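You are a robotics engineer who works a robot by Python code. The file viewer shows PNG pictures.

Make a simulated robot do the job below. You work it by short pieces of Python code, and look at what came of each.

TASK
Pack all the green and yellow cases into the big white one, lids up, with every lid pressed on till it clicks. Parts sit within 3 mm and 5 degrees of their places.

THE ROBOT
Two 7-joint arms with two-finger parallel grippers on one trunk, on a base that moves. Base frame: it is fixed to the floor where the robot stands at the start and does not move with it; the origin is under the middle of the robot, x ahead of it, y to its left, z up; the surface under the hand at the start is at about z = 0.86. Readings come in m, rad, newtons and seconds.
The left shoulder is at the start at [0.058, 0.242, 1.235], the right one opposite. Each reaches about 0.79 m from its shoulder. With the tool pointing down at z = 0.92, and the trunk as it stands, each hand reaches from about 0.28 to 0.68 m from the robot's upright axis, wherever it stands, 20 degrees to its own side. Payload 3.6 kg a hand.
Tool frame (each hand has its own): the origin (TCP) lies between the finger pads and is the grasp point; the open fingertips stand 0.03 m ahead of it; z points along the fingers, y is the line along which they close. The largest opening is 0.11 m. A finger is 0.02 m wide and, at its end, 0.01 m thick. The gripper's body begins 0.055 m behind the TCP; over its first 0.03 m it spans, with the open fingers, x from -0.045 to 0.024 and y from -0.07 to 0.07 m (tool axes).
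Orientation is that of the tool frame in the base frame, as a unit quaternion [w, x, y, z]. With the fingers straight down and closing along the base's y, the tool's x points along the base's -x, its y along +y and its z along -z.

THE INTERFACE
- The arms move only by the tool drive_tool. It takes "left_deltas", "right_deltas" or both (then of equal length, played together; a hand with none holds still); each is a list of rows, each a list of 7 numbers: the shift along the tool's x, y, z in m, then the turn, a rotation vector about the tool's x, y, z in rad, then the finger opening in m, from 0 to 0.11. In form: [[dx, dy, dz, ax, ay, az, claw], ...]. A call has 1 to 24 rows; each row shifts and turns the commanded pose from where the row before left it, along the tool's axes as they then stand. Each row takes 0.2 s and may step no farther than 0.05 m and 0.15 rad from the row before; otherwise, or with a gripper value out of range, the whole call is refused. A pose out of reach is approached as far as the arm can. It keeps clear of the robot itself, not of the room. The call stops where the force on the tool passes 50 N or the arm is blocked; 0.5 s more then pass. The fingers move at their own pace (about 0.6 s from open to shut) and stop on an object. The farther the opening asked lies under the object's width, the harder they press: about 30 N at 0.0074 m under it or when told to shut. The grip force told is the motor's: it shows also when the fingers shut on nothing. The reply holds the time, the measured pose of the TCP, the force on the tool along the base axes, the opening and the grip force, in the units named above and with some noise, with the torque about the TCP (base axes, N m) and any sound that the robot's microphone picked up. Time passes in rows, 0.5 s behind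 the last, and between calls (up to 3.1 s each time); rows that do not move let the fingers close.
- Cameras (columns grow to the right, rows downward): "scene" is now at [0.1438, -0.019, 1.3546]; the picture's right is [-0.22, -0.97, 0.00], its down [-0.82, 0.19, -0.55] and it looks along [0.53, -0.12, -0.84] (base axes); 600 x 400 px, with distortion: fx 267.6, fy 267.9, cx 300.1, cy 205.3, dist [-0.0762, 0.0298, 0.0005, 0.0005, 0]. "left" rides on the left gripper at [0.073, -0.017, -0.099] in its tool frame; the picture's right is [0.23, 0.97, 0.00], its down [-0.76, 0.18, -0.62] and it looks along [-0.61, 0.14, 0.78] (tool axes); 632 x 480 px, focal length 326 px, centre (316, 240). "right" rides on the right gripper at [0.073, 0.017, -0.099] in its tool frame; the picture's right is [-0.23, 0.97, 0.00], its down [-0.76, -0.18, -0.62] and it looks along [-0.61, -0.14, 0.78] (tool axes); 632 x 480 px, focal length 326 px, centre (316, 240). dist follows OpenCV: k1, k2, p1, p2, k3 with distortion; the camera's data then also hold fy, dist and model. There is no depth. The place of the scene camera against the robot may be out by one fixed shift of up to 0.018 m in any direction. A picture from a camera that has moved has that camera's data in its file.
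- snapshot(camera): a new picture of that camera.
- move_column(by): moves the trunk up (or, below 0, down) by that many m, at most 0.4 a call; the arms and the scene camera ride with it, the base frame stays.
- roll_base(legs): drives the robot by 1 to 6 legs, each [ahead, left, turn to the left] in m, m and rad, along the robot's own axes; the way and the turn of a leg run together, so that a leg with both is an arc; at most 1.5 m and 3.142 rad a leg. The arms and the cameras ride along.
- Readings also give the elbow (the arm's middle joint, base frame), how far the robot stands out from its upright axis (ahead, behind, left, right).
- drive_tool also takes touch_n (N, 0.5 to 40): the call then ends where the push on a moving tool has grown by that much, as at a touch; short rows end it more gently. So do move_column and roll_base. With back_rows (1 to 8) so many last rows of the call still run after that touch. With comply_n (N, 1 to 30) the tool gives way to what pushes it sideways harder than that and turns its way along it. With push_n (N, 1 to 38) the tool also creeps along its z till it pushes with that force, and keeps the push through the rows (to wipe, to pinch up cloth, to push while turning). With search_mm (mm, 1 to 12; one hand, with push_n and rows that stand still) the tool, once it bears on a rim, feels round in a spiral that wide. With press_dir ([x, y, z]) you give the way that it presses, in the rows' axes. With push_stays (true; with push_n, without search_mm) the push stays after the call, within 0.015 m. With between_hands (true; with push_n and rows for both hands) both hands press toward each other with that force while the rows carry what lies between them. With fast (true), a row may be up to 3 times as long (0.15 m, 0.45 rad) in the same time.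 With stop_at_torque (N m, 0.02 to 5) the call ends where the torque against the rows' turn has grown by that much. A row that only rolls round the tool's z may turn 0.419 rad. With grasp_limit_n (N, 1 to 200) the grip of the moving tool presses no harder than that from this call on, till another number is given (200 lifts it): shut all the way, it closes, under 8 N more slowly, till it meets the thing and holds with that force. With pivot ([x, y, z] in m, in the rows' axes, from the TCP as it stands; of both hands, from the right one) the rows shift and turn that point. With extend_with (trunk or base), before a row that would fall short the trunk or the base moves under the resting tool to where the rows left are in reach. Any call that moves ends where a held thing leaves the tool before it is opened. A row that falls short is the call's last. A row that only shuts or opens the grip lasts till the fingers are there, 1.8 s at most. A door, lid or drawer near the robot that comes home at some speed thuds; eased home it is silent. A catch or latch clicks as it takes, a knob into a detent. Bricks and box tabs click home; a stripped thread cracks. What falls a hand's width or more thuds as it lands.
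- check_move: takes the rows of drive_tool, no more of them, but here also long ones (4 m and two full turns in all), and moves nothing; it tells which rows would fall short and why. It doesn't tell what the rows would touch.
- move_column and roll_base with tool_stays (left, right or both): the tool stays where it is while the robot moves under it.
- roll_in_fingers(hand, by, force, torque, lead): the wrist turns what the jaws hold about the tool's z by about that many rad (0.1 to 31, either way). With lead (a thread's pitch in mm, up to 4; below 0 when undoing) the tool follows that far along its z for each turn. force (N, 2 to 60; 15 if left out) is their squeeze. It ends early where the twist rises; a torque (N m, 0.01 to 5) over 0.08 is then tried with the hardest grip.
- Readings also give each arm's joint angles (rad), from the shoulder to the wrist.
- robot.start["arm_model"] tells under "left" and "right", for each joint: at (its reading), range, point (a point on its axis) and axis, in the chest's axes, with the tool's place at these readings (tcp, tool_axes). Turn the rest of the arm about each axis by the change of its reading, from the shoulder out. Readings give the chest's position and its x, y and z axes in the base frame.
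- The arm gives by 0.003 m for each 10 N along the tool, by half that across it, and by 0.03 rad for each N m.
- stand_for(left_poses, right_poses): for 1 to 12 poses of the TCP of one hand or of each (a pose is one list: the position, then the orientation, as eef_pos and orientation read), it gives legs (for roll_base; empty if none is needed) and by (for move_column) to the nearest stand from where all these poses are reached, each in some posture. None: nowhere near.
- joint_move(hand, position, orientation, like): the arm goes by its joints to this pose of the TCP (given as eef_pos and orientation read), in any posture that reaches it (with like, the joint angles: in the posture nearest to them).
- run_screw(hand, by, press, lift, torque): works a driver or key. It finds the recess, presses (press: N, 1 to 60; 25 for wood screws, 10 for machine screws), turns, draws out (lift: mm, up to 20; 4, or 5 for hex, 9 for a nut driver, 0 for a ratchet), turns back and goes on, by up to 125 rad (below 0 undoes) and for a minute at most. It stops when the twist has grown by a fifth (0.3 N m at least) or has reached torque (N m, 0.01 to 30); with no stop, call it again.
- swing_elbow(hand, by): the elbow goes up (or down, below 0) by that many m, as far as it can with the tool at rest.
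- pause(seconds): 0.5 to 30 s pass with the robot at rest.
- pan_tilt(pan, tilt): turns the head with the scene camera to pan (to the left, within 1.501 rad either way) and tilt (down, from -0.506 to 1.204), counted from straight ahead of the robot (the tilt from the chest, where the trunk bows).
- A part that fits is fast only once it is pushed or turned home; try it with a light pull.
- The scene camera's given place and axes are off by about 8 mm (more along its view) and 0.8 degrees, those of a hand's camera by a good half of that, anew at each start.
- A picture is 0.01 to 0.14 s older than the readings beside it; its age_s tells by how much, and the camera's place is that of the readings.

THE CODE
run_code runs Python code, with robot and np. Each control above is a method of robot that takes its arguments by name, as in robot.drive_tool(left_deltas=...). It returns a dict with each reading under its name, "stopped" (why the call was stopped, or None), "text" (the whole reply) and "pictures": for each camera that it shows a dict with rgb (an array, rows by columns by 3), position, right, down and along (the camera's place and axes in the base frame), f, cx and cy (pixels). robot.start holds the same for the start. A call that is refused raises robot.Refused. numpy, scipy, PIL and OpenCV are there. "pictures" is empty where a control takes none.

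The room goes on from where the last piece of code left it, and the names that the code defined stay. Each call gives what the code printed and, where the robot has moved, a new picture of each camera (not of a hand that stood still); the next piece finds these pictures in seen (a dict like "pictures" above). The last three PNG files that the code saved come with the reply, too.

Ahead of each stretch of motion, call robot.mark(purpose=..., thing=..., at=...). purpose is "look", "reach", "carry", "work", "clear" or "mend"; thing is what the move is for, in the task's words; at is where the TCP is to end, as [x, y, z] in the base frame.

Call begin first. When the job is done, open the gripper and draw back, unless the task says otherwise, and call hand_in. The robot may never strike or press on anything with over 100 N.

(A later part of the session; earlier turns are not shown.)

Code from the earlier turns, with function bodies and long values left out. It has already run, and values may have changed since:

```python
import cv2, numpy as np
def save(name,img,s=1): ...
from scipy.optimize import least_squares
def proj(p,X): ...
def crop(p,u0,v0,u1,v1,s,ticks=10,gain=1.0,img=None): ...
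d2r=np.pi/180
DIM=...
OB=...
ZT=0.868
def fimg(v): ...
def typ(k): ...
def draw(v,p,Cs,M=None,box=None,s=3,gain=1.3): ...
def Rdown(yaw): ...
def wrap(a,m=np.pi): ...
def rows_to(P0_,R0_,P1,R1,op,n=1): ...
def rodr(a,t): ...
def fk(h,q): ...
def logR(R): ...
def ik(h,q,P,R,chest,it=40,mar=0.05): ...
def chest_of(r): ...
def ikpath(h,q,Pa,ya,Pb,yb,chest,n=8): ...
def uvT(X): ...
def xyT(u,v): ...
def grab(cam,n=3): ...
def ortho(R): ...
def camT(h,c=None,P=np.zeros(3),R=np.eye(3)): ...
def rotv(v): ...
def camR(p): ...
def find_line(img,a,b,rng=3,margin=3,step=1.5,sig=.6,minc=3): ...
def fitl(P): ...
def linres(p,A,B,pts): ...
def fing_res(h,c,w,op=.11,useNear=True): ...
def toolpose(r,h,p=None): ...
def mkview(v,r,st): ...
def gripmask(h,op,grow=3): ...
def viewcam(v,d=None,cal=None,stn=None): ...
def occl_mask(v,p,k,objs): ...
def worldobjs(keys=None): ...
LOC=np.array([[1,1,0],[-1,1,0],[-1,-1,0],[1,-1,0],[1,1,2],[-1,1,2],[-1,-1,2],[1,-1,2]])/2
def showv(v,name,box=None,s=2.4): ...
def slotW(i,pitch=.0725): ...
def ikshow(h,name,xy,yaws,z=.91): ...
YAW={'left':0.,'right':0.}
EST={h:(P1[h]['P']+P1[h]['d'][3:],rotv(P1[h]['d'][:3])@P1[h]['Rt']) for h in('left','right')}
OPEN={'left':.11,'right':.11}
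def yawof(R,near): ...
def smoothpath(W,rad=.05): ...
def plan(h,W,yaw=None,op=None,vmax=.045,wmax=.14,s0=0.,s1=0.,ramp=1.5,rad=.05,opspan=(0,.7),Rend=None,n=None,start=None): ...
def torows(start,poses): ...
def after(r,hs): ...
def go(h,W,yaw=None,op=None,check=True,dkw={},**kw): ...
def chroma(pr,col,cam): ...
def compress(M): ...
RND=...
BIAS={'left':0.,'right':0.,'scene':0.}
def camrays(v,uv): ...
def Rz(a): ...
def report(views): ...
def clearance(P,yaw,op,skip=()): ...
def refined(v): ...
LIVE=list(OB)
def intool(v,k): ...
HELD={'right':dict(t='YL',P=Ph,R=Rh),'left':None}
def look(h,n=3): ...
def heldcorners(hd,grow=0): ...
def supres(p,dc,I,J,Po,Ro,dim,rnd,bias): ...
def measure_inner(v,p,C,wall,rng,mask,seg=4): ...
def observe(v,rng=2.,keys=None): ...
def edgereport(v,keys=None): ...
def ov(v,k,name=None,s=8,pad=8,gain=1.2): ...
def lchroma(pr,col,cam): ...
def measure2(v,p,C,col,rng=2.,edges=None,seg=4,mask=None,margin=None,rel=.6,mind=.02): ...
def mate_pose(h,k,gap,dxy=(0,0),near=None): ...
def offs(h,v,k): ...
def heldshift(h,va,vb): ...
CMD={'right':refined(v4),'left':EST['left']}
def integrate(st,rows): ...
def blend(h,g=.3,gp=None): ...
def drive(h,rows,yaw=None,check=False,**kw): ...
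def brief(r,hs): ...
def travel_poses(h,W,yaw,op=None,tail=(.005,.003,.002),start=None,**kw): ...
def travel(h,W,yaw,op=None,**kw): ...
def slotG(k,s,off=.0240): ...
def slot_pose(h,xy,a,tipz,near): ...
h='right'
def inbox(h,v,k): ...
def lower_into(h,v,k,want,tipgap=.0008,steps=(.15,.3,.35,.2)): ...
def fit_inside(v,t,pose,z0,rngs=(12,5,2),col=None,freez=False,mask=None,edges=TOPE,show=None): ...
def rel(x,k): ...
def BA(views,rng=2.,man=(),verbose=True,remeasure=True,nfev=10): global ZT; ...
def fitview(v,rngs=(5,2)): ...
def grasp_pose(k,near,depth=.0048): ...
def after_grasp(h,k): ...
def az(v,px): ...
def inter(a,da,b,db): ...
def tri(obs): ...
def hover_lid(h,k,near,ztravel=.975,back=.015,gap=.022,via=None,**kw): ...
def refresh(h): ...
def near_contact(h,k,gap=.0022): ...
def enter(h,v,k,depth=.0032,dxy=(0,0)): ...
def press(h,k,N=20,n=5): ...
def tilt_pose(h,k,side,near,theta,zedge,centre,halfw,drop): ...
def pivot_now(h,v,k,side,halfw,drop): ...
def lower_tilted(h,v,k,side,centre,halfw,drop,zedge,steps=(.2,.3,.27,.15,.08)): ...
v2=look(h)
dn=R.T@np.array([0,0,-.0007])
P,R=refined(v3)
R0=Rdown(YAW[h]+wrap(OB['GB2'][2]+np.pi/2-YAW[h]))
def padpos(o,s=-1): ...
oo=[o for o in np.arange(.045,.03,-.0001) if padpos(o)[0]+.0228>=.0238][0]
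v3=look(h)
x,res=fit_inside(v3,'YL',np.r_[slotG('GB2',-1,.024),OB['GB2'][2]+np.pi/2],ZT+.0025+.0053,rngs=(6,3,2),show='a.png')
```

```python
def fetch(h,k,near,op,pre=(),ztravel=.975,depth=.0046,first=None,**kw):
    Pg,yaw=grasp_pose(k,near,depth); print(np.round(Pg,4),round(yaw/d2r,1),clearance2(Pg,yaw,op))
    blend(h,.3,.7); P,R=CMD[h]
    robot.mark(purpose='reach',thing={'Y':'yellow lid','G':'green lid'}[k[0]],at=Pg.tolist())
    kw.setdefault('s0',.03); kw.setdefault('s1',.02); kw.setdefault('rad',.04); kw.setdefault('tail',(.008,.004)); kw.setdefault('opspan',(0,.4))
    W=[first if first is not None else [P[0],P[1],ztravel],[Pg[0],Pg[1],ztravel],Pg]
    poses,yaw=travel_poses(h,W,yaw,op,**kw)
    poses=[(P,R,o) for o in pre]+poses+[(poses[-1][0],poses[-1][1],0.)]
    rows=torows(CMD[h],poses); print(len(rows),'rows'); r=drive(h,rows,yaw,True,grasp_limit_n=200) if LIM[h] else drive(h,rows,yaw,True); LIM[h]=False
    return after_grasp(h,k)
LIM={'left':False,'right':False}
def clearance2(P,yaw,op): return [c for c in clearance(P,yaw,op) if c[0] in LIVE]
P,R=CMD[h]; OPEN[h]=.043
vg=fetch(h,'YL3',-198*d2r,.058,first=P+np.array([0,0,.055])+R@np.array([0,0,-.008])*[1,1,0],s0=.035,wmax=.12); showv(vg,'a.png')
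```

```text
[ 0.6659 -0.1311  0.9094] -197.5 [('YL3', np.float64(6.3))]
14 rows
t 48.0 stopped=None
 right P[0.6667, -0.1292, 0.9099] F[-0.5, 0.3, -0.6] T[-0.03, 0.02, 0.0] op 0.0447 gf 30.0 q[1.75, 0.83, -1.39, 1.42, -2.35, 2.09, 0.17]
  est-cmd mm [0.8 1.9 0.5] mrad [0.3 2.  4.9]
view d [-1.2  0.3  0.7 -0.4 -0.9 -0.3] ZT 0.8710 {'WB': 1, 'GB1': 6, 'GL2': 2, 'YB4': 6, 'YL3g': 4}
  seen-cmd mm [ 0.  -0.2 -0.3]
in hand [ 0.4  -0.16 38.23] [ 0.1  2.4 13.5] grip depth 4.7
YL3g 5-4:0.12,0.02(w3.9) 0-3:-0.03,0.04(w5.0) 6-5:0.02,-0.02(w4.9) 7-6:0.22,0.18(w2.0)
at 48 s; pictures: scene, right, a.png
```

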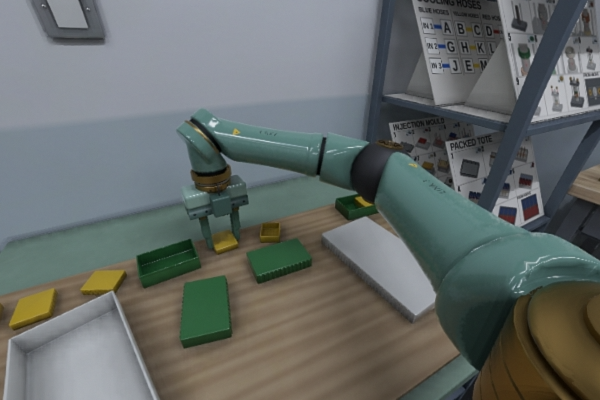

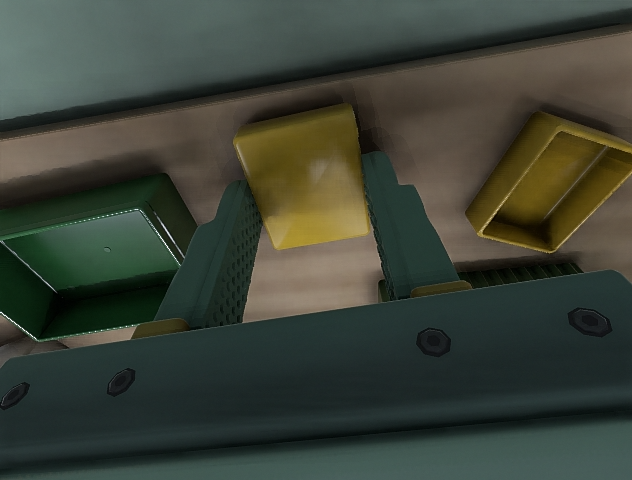

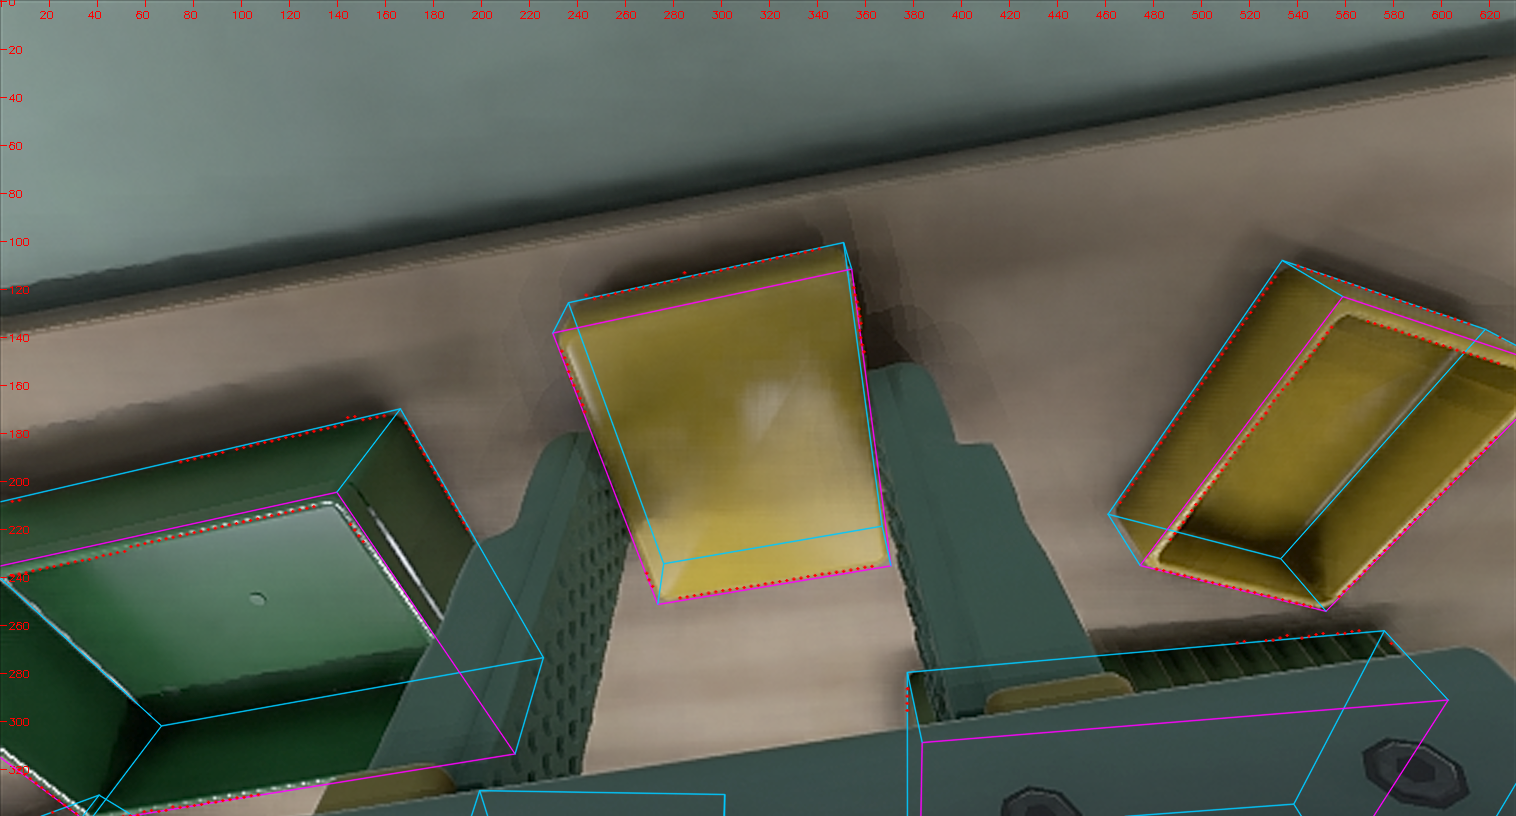

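```python
def refit_held(h,v,apply=True,show=None):
    hd=HELD[h]; p=camT(h); t=hd['t']; x=np.zeros(4); v0=dict(v); v0['fl']=fimg(v)
    def pose(y): return hd['P']+[y[0],y[1],0], rotv(np.array([0,y[3],y[2]]))@hd['R']
    for g in (2.5,1.5):
        P,R=pose(x); C=(LOC*np.array(DIM[t]))@R.T+P; M=measure2(v0,p,C,t[0],rng=g,mask=v['mask0'],mind=-.02); c=np.array(compress(M)); n=len(c)
        def f(y):
            P,R=pose(y); r=supres(p,camrays(v,c[:,2:4]),c[:,0].astype(int),c[:,1].astype(int),np.tile(P,(n,1)),np.tile(R,(n,1,1)),np.tile(DIM[t],(n,1)),np.tile(RND[t],(n,1)),BIAS[h])*c[:,4]
            return np.r_[r,y/[.0004,.0002,.006,.002]]
        r=least_squares(f,x,x_scale=.001,loss='soft_l1'); x=r.x
    print('held change',np.round(x*1000,2),' '.join('%d-%d:%.2f,%.2f'%(c[i,0],c[i,1],r.fun[i]/c[i,4],r.fun[i+1]/c[i,4]) for i in range(0,n,2)))
    if apply: hd['P'],hd['R']=pose(x); hd['fixed']=True
    if show:
        uv=proj(p,C); b=(int(uv[:,0].min()-10),int(uv[:,1].min()-10),int(uv[:,0].max()+10),int(uv[:,1].max()+10)); save(show,draw(v,p,[heldcorners(hd)],[M],b,5))
    return x
v=hover_lid(h,'YB4',-225*d2r,ztravel=.957,s0=.012); refit_held(h,v,False,'a.png'); ov(v,'YB4','b.png',7)
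```

```text
7 rows
t 49.7 stopped=None
 right P[0.6048, -0.2052, 0.9461] F[-0.3, -0.4, 0.5] T[-0.04, -0.02, 0.0] op 0.0447 gf 30.2 q[1.79, 1.11, -1.33, 1.62, -2.37, 2.22, 0.51]
  est-cmd mm [-0.5  0.1 -1.6] mrad [ 1.8 -0.8 -1.5]
view d [ 1.4 -0.6 -0.   0.4  0.1  0.7] ZT 0.8710 {'WL': 2, 'GB1': 5, 'GL2': 5, 'YB4': 4}
  seen-cmd mm [ 0.2 -0.2  0.6]
held edge shifts px [(4, 5, 0.17), (5, 6, 2.64), (6, 7, -0.13), (7, 4, -0.01)]
YB4 5-4:0.17,-0.05(w3.6) 0-3:-0.00,0.20(w5.0) 7-6:0.08,0.10(w3.5) 11-8:0.02,0.16(w4.9)
offset mm [14.85  0.1  22.2 ] mrad [-2.5 -0.5 -1.3]
held change [ 0.03 -0.   -0.18 -0.21] 4-7:0.04,0.02 5-4:-0.04,-0.15 7-6:0.02,-0.03 2-1:0.05,1.71
at 50 s; pictures: scene, right, a.png, b.png
```

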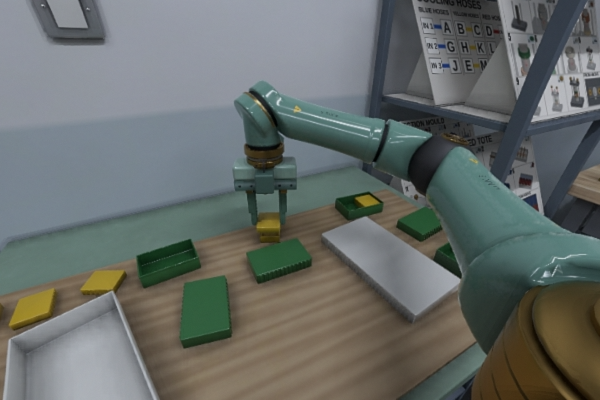

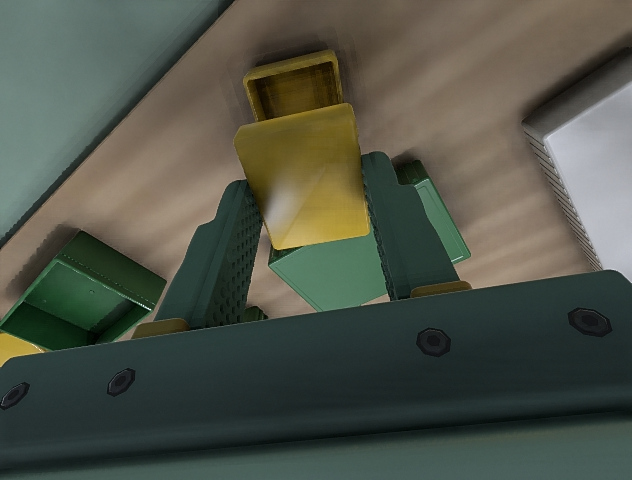

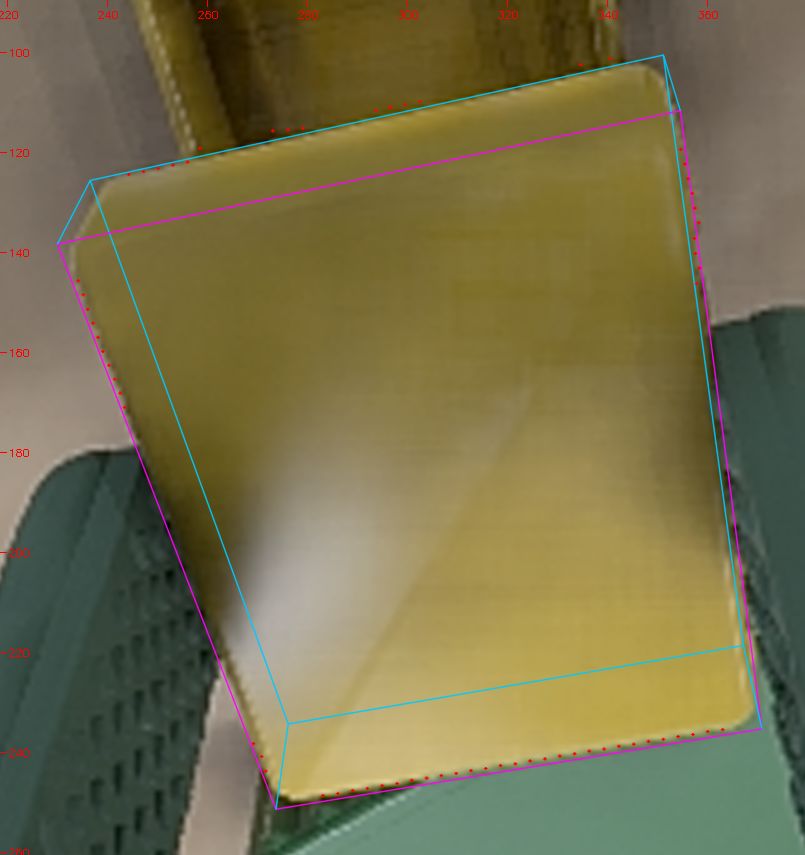

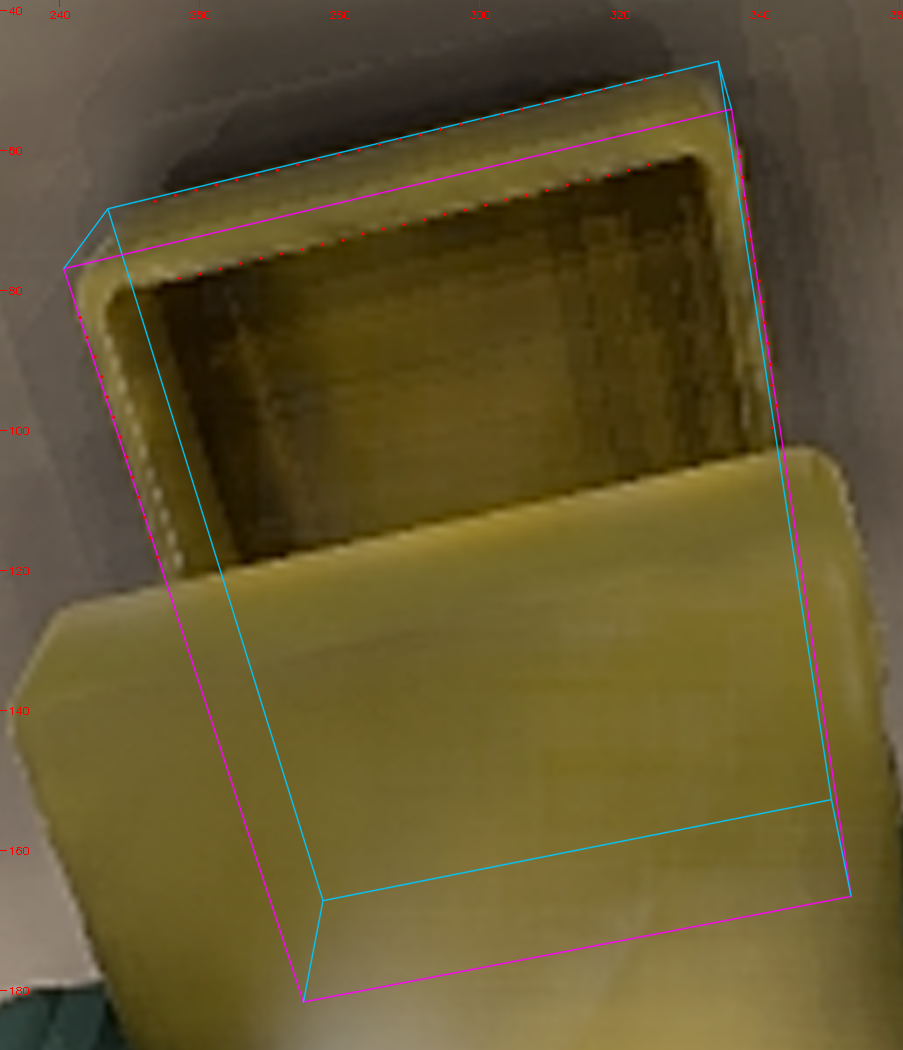

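```python
def close_case(h,k,N=20):
    v2=near_contact(h,k); d,a=offs(h,v2,k)
    if np.abs(d[:2]).max()>.003 or not(.0003<d[2]<.005): print('CHECK FIRST'); return v2,None
    v3,r=enter(h,v2,k)
    if abs(r[h+'_contact_force'][2])>3: print('MEETS FORCE'); return v3,None
    return press(h,k,N)
v4,r=close_case(h,'YB4')
```

```text
t 50.8 stopped=None
 right P[0.6144, -0.2159, 0.9266] F[0.3, -0.2, -0.3] T[0.0, 0.01, 0.03] op 0.0447 gf 29.7 q[1.74, 1.1, -1.33, 1.57, -2.37, 2.16, 0.5]
  est-cmd mm [-1.3 -0.1 -0.6] mrad [-2.5 -4.8 -0.4]
view d [ 0.4  0.2 -0.2 -0.2 -0.3  0.4] ZT 0.8709 {'WL': 2, 'GB1': 4, 'GL2': 2, 'YB4': 1}
  seen-cmd mm [-0.2 -0.2  0.8]
YB4 0-3:-0.08,0.07(w4.4)
offset mm [ 0.25 -0.68  2.19] mrad [ 0.1 -6.5  0.1]
offset mm [ 0.25 -0.68  2.19] mrad [ 0.1 -6.5  0.1]
offset mm [ 0.25 -0.68  2.19] mrad [ 0.1 -6.5  0.1]
t 51.9 stopped=None
 right P[0.6141, -0.215, 0.9232] F[0.0, -0.7, -0.9] T[0.01, 0.0, -0.01] op 0.0447 gf 30.0 q[1.73, 1.1, -1.32, 1.58, -2.36, 2.14, 0.51]
  est-cmd mm [-1.8  0.6  1.6] mrad [-1.7 -3.4 -0.3]
view d [ 0.1  0.1  0.5  0.1 -0.8 -0. ] ZT 0.8709 {'WL': 2, 'GB1': 4, 'GL2': 2, 'YB4': 1}
  seen-cmd mm [-0.5 -0.6  0.5]
offset mm [ 0.35 -0.79 -2.97] mrad [-0.3 -6.9  0.6]
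t 53.1 stopped=None
 right P[0.6149, -0.2144, 0.9144] F[0.7, -1.9, 21.1] T[0.01, 0.16, -0.02] op 0.0447 gf 30.1 q[1.7, 1.1, -1.32, 1.57, -2.36, 2.11, 0.53]
  >> right_mean force: [0.49, -0.56, 10.51]
  >> heard: snap
  est-cmd mm [-0.5  1.  -7.7] mrad [-0.9 -6.8 -0.2]
view d [ 0.3  0.1  0.3 -0.1  0.2 -0.1] ZT 0.8709 {'WL': 2, 'GB1': 4, 'GL2': 2}
  seen-cmd mm [-0.1 -1.2  0.2]
offset mm [  0.63  -0.43 -11.  ] mrad [-4.  -9.1  0.4]
held edge shifts px [(4, 5, -0.12), (5, 6, 0.13), (6, 7, -0.32), (7, 4, 0.21)]
at 53 s; pictures: scene, right
```

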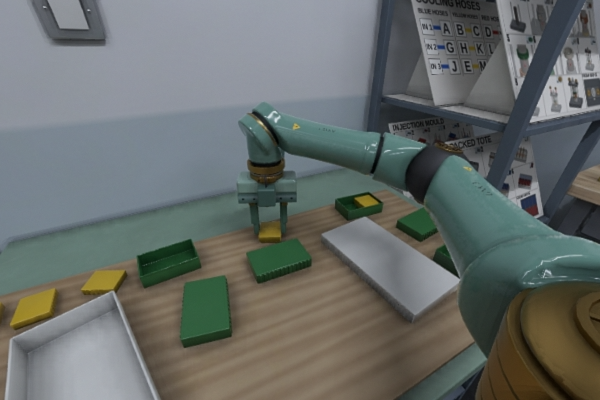

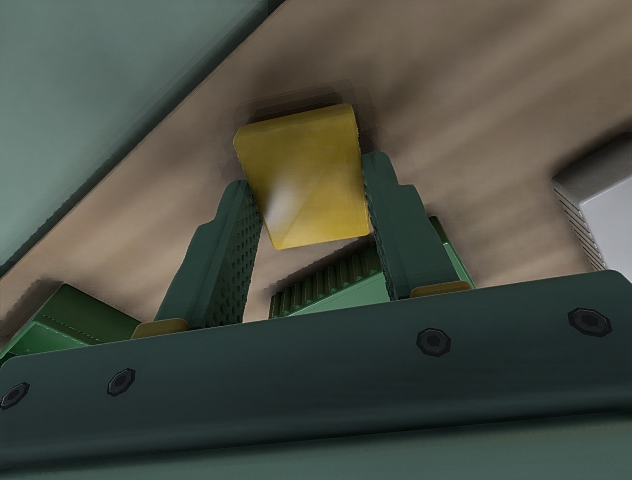

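```python
def press(h,k,N=20,n=5):
    r=drive(h,[[0,0,0,0,0,0,OPEN[h]]]*n,push_n=N)
    v=look(h); fitview(v,(5,2)); d,a=offs(h,v,k); refit_held(h,v,False)
    F=np.array(r[h+'_contact_force']); CMD[h]=(EST[h][0]-F*[.00015,.00015,.0003],CMD[h][1]); return v,r
CMD[h]=(CMD[h][0]-[0,0,.0013],CMD[h][1]); LIVE.remove('YB4'); HELD[h]['fixed']=True
def hover_slot(h,k,s,near,ztravel=.968,**kw):
    hd=HELD[h]; below=hd['P'][2]+.0053-.03; yaw=near+wrap(OB[k][2]+np.pi/2-near); R=Rdown(yaw)@hd['R'].T.dot(np.eye(3))*1
    R=Rdown(yaw)@np.diag([-1.,1,-1])@hd['R'].T; yaw=yawof(R,yaw); xy=slotG(k,s)
    Pt=np.array([xy[0],xy[1],0])-R@hd['P']; Pt[2]=ZT+DIM['GB'][2]+below+.0035+.03; P=CMD[h][0]
    robot.mark(purpose='carry',thing='yellow case',at=[Pt[0],Pt[1],ZT+.0596])
    kw.setdefault('s0',.02); kw.setdefault('s1',.005); kw.setdefault('rad',.035); kw.setdefault('tail',(.004,.002))
    r=travel(h,[[P[0],P[1],ztravel]]+kw.pop('via',[])+[[Pt[0],Pt[1],ztravel],Pt],yaw,**kw)
    v=look(h); fitview(v,(6,3,2)); edgereport(v,[k]); inbox(h,v,k); return v
v=hover_slot(h,'GB2',1,-206*d2r); showv(v,'a.png')
```

```text
10 rows
t 55.5 stopped=None
 right P[0.5383, -0.4142, 0.9432] F[0.4, 0.0, 0.0] T[0.01, -0.04, -0.01] op 0.0447 gf 30.0 q[1.89, 1.41, -1.46, 1.31, -2.36, 2.15, -0.42]
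  est-cmd mm [-0.2 -0.8 -2.3] mrad [-2.   0.4 -1.6]
view d [ 1.   0.   0.4  0.6 -0.  -0.3] ZT 0.8708 {'WL': 2, 'GB2': 5, 'GL2': 2, 'GL3': 2}
  seen-cmd mm [ 0.8 -0.5 -2.1]
GB2 10-11:-0.37,0.08(w4.2) 6-5:0.08,-0.07(w4.9) 5-4:0.25,0.20(w4.2) 7-3:0.03,-0.02(w3.2) 3-2:0.22,0.07(w2.2)
in GB2 [23.56 -1.2  33.71] yaw mrad -0.0 tilt [-2.5  1.7] tip over rim 14.3
at 56 s; pictures: scene, right, a.png
```

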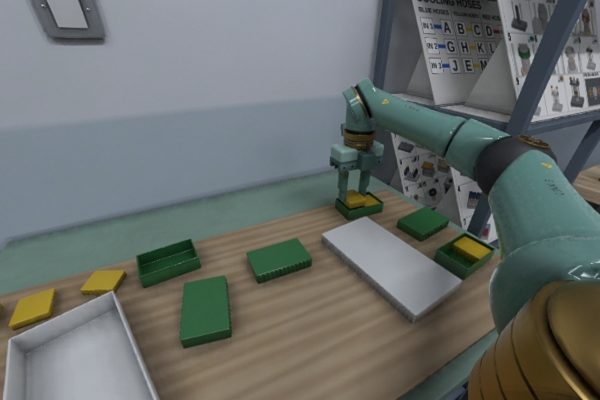

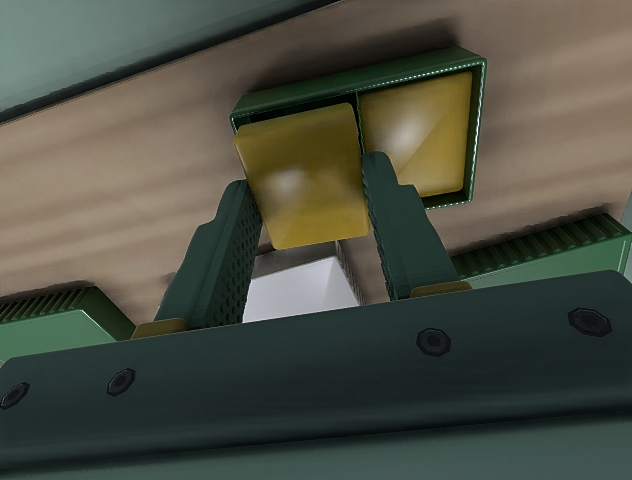

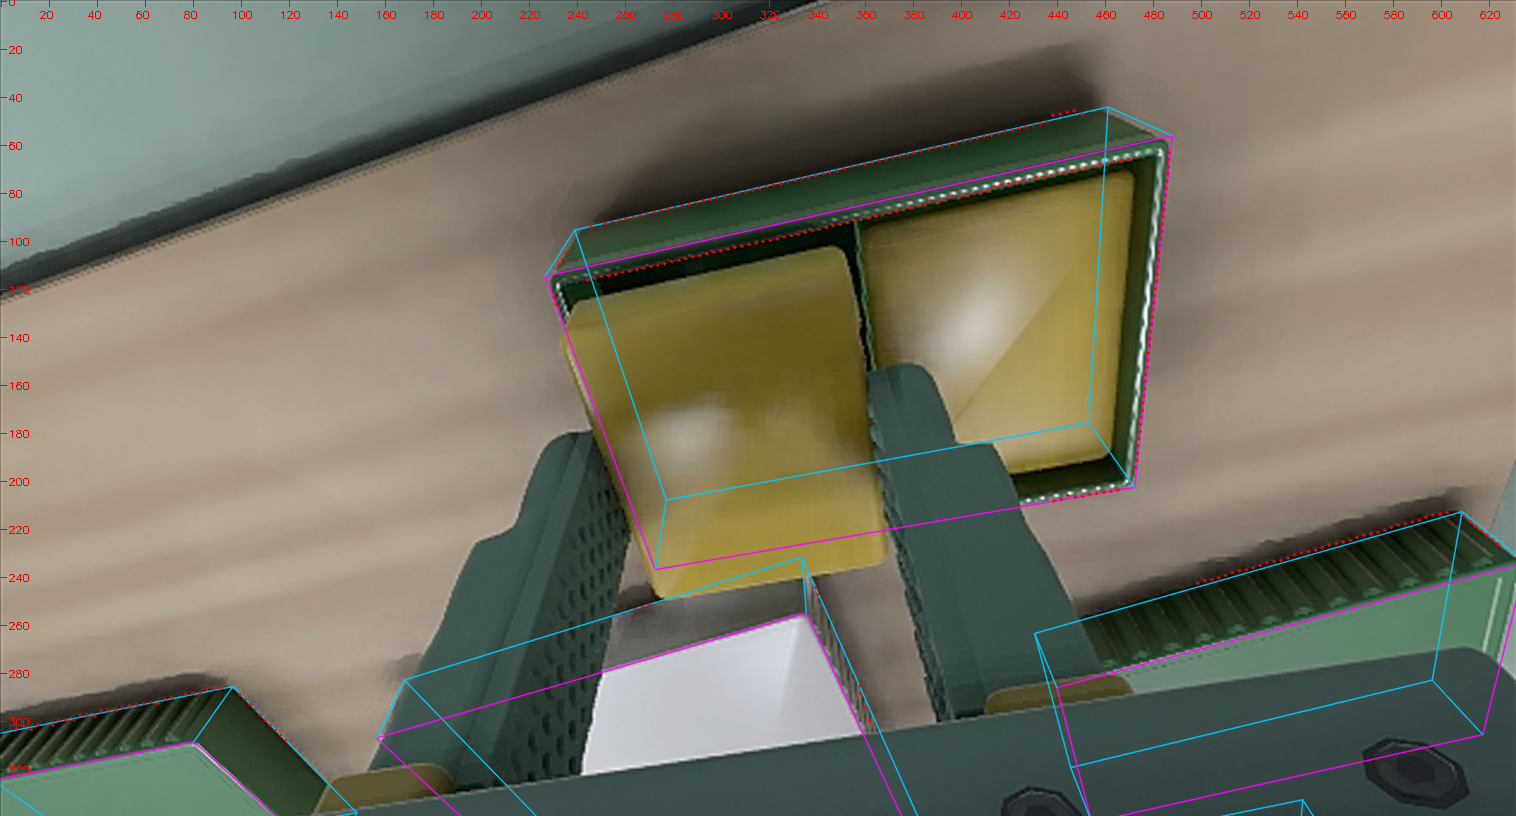

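```python
def lower_into(h,v,k,want,tipgap=.0015,steps=(.15,.3,.35,.2),**kw):
    q,a=inbox(h,v,k); P,R=refined(v); Rk=Rz(OB[k][2])[0]
    dw=Rk@np.array([want[0]-q[0],want[1]-q[1],0]); dz=P[2]-.03-ZT-DIM[typ(k)][2]-tipgap
    dt=R.T@dw; dn=R.T@np.array([0,0,-dz]); o=OPEN[h]; rot=np.array([0,0,a]) if abs(a)>.006 else np.zeros(3)
    rows=[list(dt*.75+dn*.1)+list(rot)+[o]]+[list(dn*s*.9+(dt*.25 if i==0 else 0))+[0,0,0,o] for i,s in enumerate(steps)]
    if 'grasp_limit_n' in kw: LIM[h]=True
    return drive(h,rows,**kw)
blend(h,.3,1.)
r=lower_into(h,v,'GB2',(.0238,0),grasp_limit_n=3)
v2=look(h); fitview(v2,(3,2)); inbox(h,v2,'GB2'); refit_held(h,v2,False); showv(v2,'a.png')
```

```text
in GB2 [23.56 -1.2  33.71] yaw mrad -0.0 tilt [-2.5  1.7] tip over rim 14.3
t 56.9 stopped=None
 right P[0.5374, -0.4136, 0.9288] F[-1.1, 0.7, 1.6] T[0.04, 0.0, 0.02] op 0.0455 gf 4.9 q[1.85, 1.42, -1.46, 1.32, -2.32, 2.1, -0.39]
  est-cmd mm [-0.8 -0.2 -1.2] mrad [ 0.2 -2.  -1.2]
view d [ 0.6 -0.4 -0.1  0.6 -0.2  0.5] ZT 0.8708 {'WL': 1, 'GB2': 6, 'GL2': 2, 'GL3': 1}
  seen-cmd mm [-0.1 -0.1  0.7]
in GB2 [23.49  0.21 21.35] yaw mrad -0.2 tilt [-2.8  1.2] tip over rim 1.9
held change [ 0.05 -0.03 -1.6  -0.39] 4-7:0.04,0.10 5-4:0.20,0.22 7-6:0.09,0.09 2-1:0.03,0.07
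at 57 s; pictures: scene, right, a.png
```

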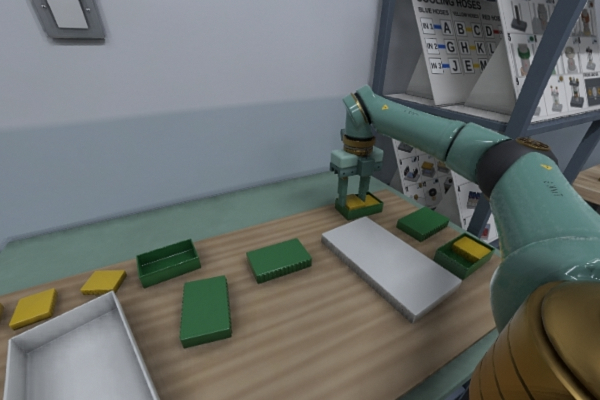

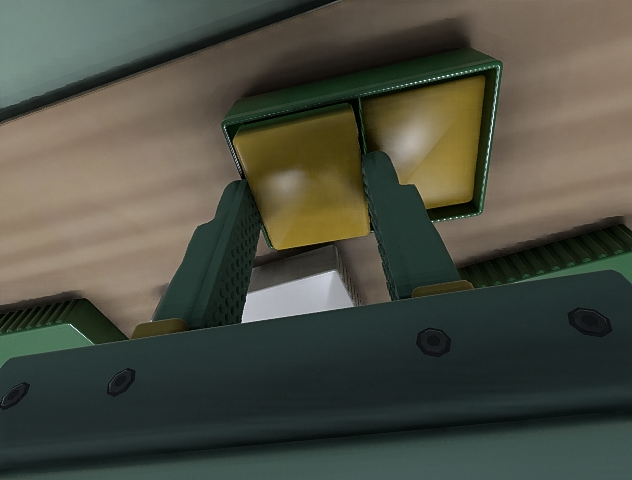

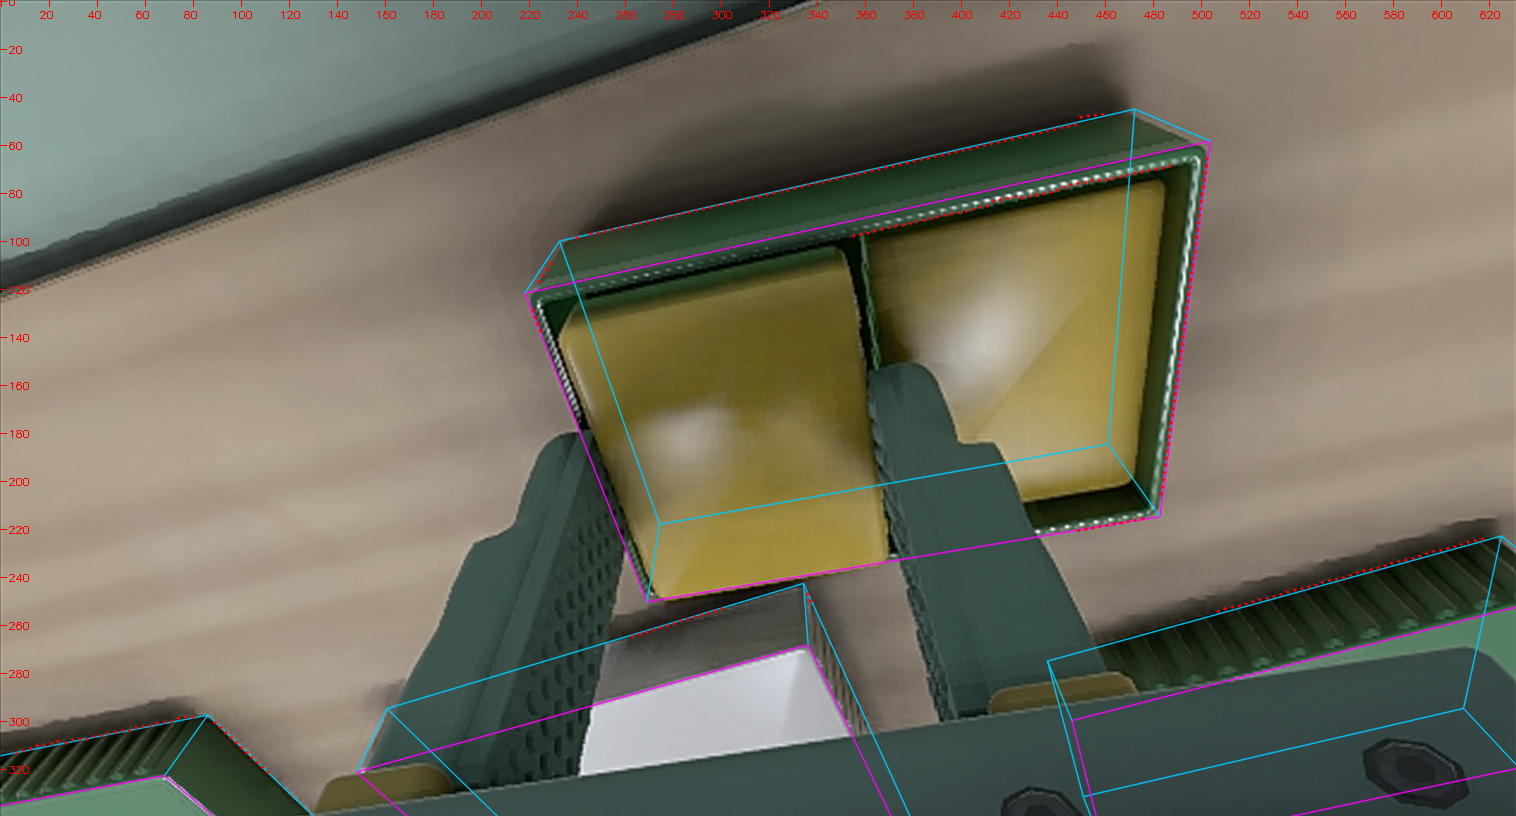

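```python
P,R=refined(v2)
robot.mark(purpose='clear',thing='yellow case',at=(P+[0,0,.04]).tolist())
r=drive(h,[[0,0,-.0006,0,0,0,0],[0,0,0,0,0,0,.056]]); HELD[h]=None
v3=look(h); fitview(v3,(3,2)); edgereport(v3,['GB2'])
for s in(1,-1):
    x,res=fit_inside(v3,'YL',np.r_[slotG('GB2',s,.0245),OB['GB2'][2]+np.pi/2],ZT+.0025+.0053,rngs=(6,3,2),show='a.png' if s==1 else None,freez=True); print(rel(x,'GB2'),(x[3]-ZT)*1000,res)
save('b.png',crop(v3,200,30,520,270,4,gain=1.3))
```

```text
t 57.6 stopped=None
 right P[0.5377, -0.4129, 0.9299] F[-0.4, -0.4, -0.3] T[-0.03, 0.02, 0.0] op 0.0565 gf 0.2 q[1.85, 1.42, -1.46, 1.32, -2.32, 2.11, -0.39]
  est-cmd mm [-0.3  0.6 -0.3] mrad [0.6 0.6 1.1]
view d [-0.1  0.2 -0.4 -0.3  0.1  0.5] ZT 0.8708 {'WL': 1, 'GB2': 3, 'GL2': 2, 'GL3': 1}
  seen-cmd mm [-0.  -0.   0.6]
GB2 3-2:-0.04,-0.12(w2.1) 5-4:0.14,-0.49(w3.0) 10-11:-0.10,0.06(w4.4)
(array([27.2,  0.2]), np.float64(-1.2)) 8.446070829810415 [-0.29  0.16 -0.   -0.03  0.05 -0.03  0.22 -0.11]
(array([-21.9,  -0.1]), np.float64(0.6)) 10.829360197535 [ 0.5  -0.31 -0.19  0.3  -0.    0.  ]
at 58 s; pictures: scene, right, a.png, b.png
```

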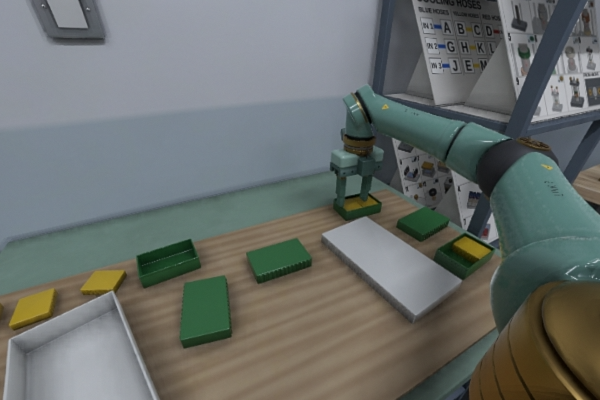

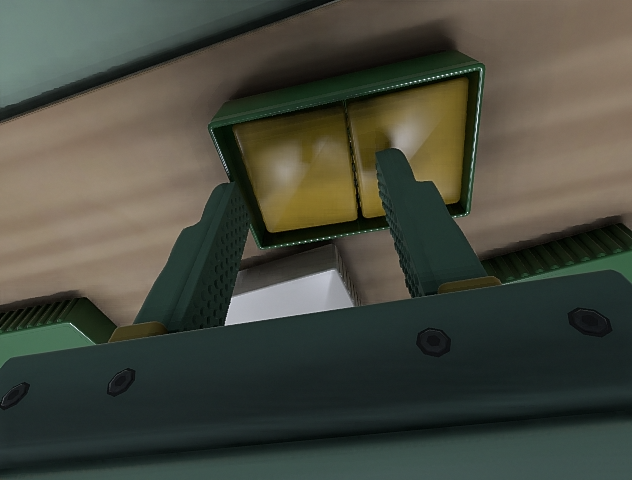

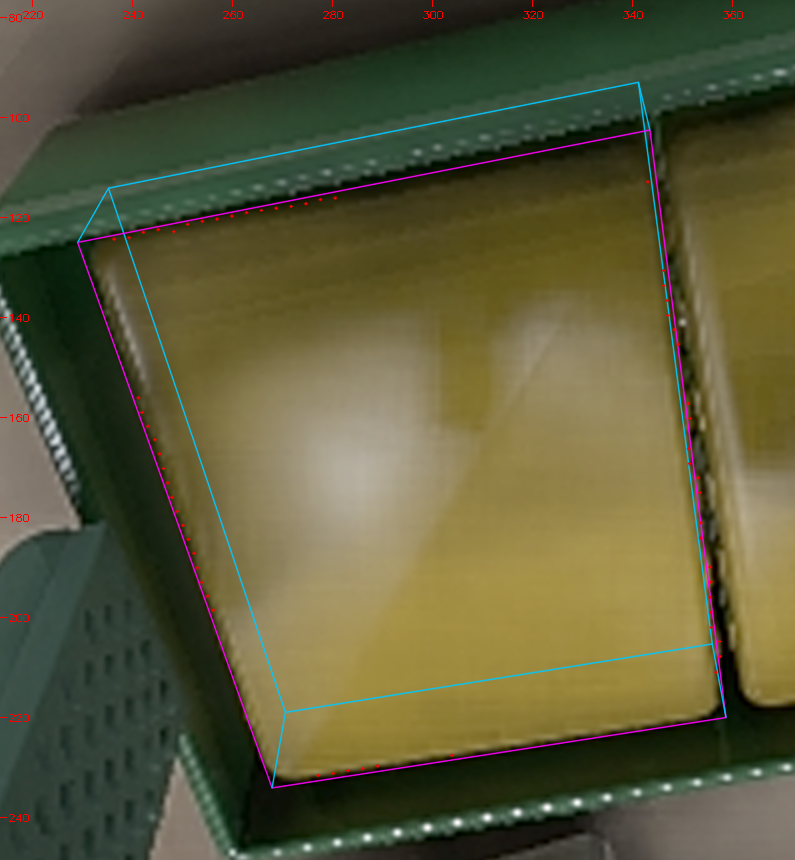

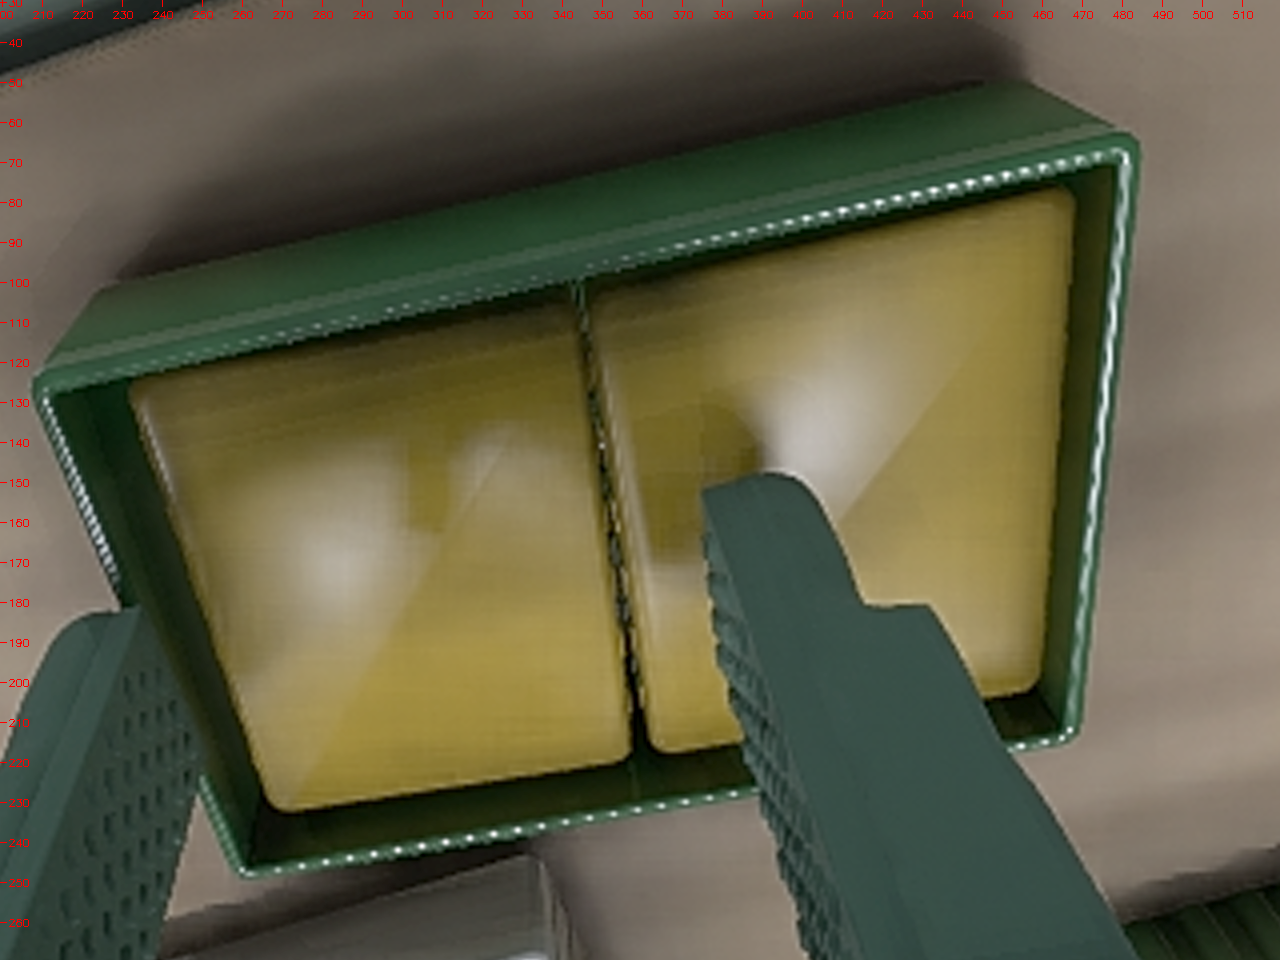

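```python
def moved(v,old,new,shift=(0,0,0),rngs=(8,4,2)):
    OB[new]=list(np.array(OB[old])+shift); LIVE[LIVE.index(old)]=new; v['keys']=[new if k==old else k for k in v['keys']]; fitview(v,rngs); edgereport(v,[new]); print(np.round((np.array(OB[new])-OB[old])*1000,1))
moved(v3,'GB2','GB2b',(.0018,.0038,0))
for s in(1,-1):
    x,res=fit_inside(v3,'YL',np.r_[slotG('GB2b',s,.0245),OB['GB2b'][2]+np.pi/2],ZT+.0025+.0053,rngs=(6,3,2)); print(rel(x,'GB2b'),(x[3]-ZT)*1000,res)
vg=fetch(h,'GL2',-113*d2r,.082,depth=.0055); showv(vg,'a.png'); ov(vg,'GL2g','b.png',4); report([])
```

```text
view d [-0.2  0.2 -0.2 -0.2  0.1  0.6] ZT 0.8708 {'WL': 1, 'GB2b': 5, 'GL2': 2, 'GL3': 1}
  seen-cmd mm [ 0.  -0.1  0.7]
GB2b 10-11:-0.08,0.05(w4.3) 6-5:0.01,-0.03(w4.9) 5-4:0.12,-0.59(w3.9) 3-2:-0.03,-0.05(w2.2) 4-7:-0.01,-0.01(w4.3)
[ 2.5  5.  -0.2]
(array([21.7,  0.4]), np.float64(-0.6)) 7.924916636186996 [-0.12  0.11  0.07 -0.08  0.19 -0.02  0.76  0.18]
(array([-25.1,   0.9]), np.float64(0.7)) 7.800068094561241 [ 0.37 -0.32 -0.02  0.02]
[ 0.5405 -0.1676  0.9161] -113.0 [('GL2', np.float64(8.1))]
17 rows
t 62.2 stopped=None
 right P[0.5395, -0.1684, 0.9144] F[0.0, -0.4, -0.3] T[0.02, -0.01, -0.01] op 0.0692 gf 30.0 q[1.81, 1.24, -1.48, 1.97, -2.21, 2.02, -1.11]
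  est-cmd mm [-1.  -0.8 -1.7] mrad [ 1.7  1.1 -0.2]
view d [-0.2 -0.2  0.   0.   0.  -0. ] ZT 0.8708 {'GL2g': 4}
  seen-cmd mm [-1.   0.7 -0.6]
in hand [-0.15 -0.36 44.19] [-1.6 -0.7  1.1] grip depth 6.6
GL2g 6-5:-0.14,0.07(w5.0) 5-4:1.03,0.15(w1.7) 0-3:0.06,-0.20(w2.0) 7-6:0.51,0.07(w3.4)
{'WB': [227.0, 118.2, 38.2], 'WL': [234.1, 124.7, 21.9], 'GB': [100.9, 64.2, 27.7], 'GL': [106.4, 66.1, 20.8], 'YB': [50.7, 40.8, 16.5], 'YL': [55.4, 45.4, 13.0]}
{'scene': [8.9, 2.3, -0.9, 13.6, 18.5, 5.1], 'left': [1.8, 1.9, 0.7, -1.8, 3.2, 2.0], 'right': [-5.8, 9.8, -4.1, 1.8, -0.4, 11.0]} [np.float64(0.019302435671464314)] {0: [-0.2, 0.6, 0.3], 1: [0.0, 0.0, 0.0]}
{'WB': [0.44, 0.8, 1.17, 0.0, 2.2], 'WL': [1.24, 0.5, 1.3, 0.65, 0.0], 'GB': [0.47, 1.06, 2.14, 0.0, 2.21], 'GL': [1.13, 0.38, 1.6, 0.72, -0.0], 'YB': [0.36, 0.97, 1.39, -0.0, 1.93], 'YL': [1.31, 0.67, 1.3, 0.15, -0.0]} {'left': np.float64(0.02), 'right': np.float64(0.01), 'scene': np.float64(0.02)}
at 62 s; pictures: scene, right, a.png, b.png
```

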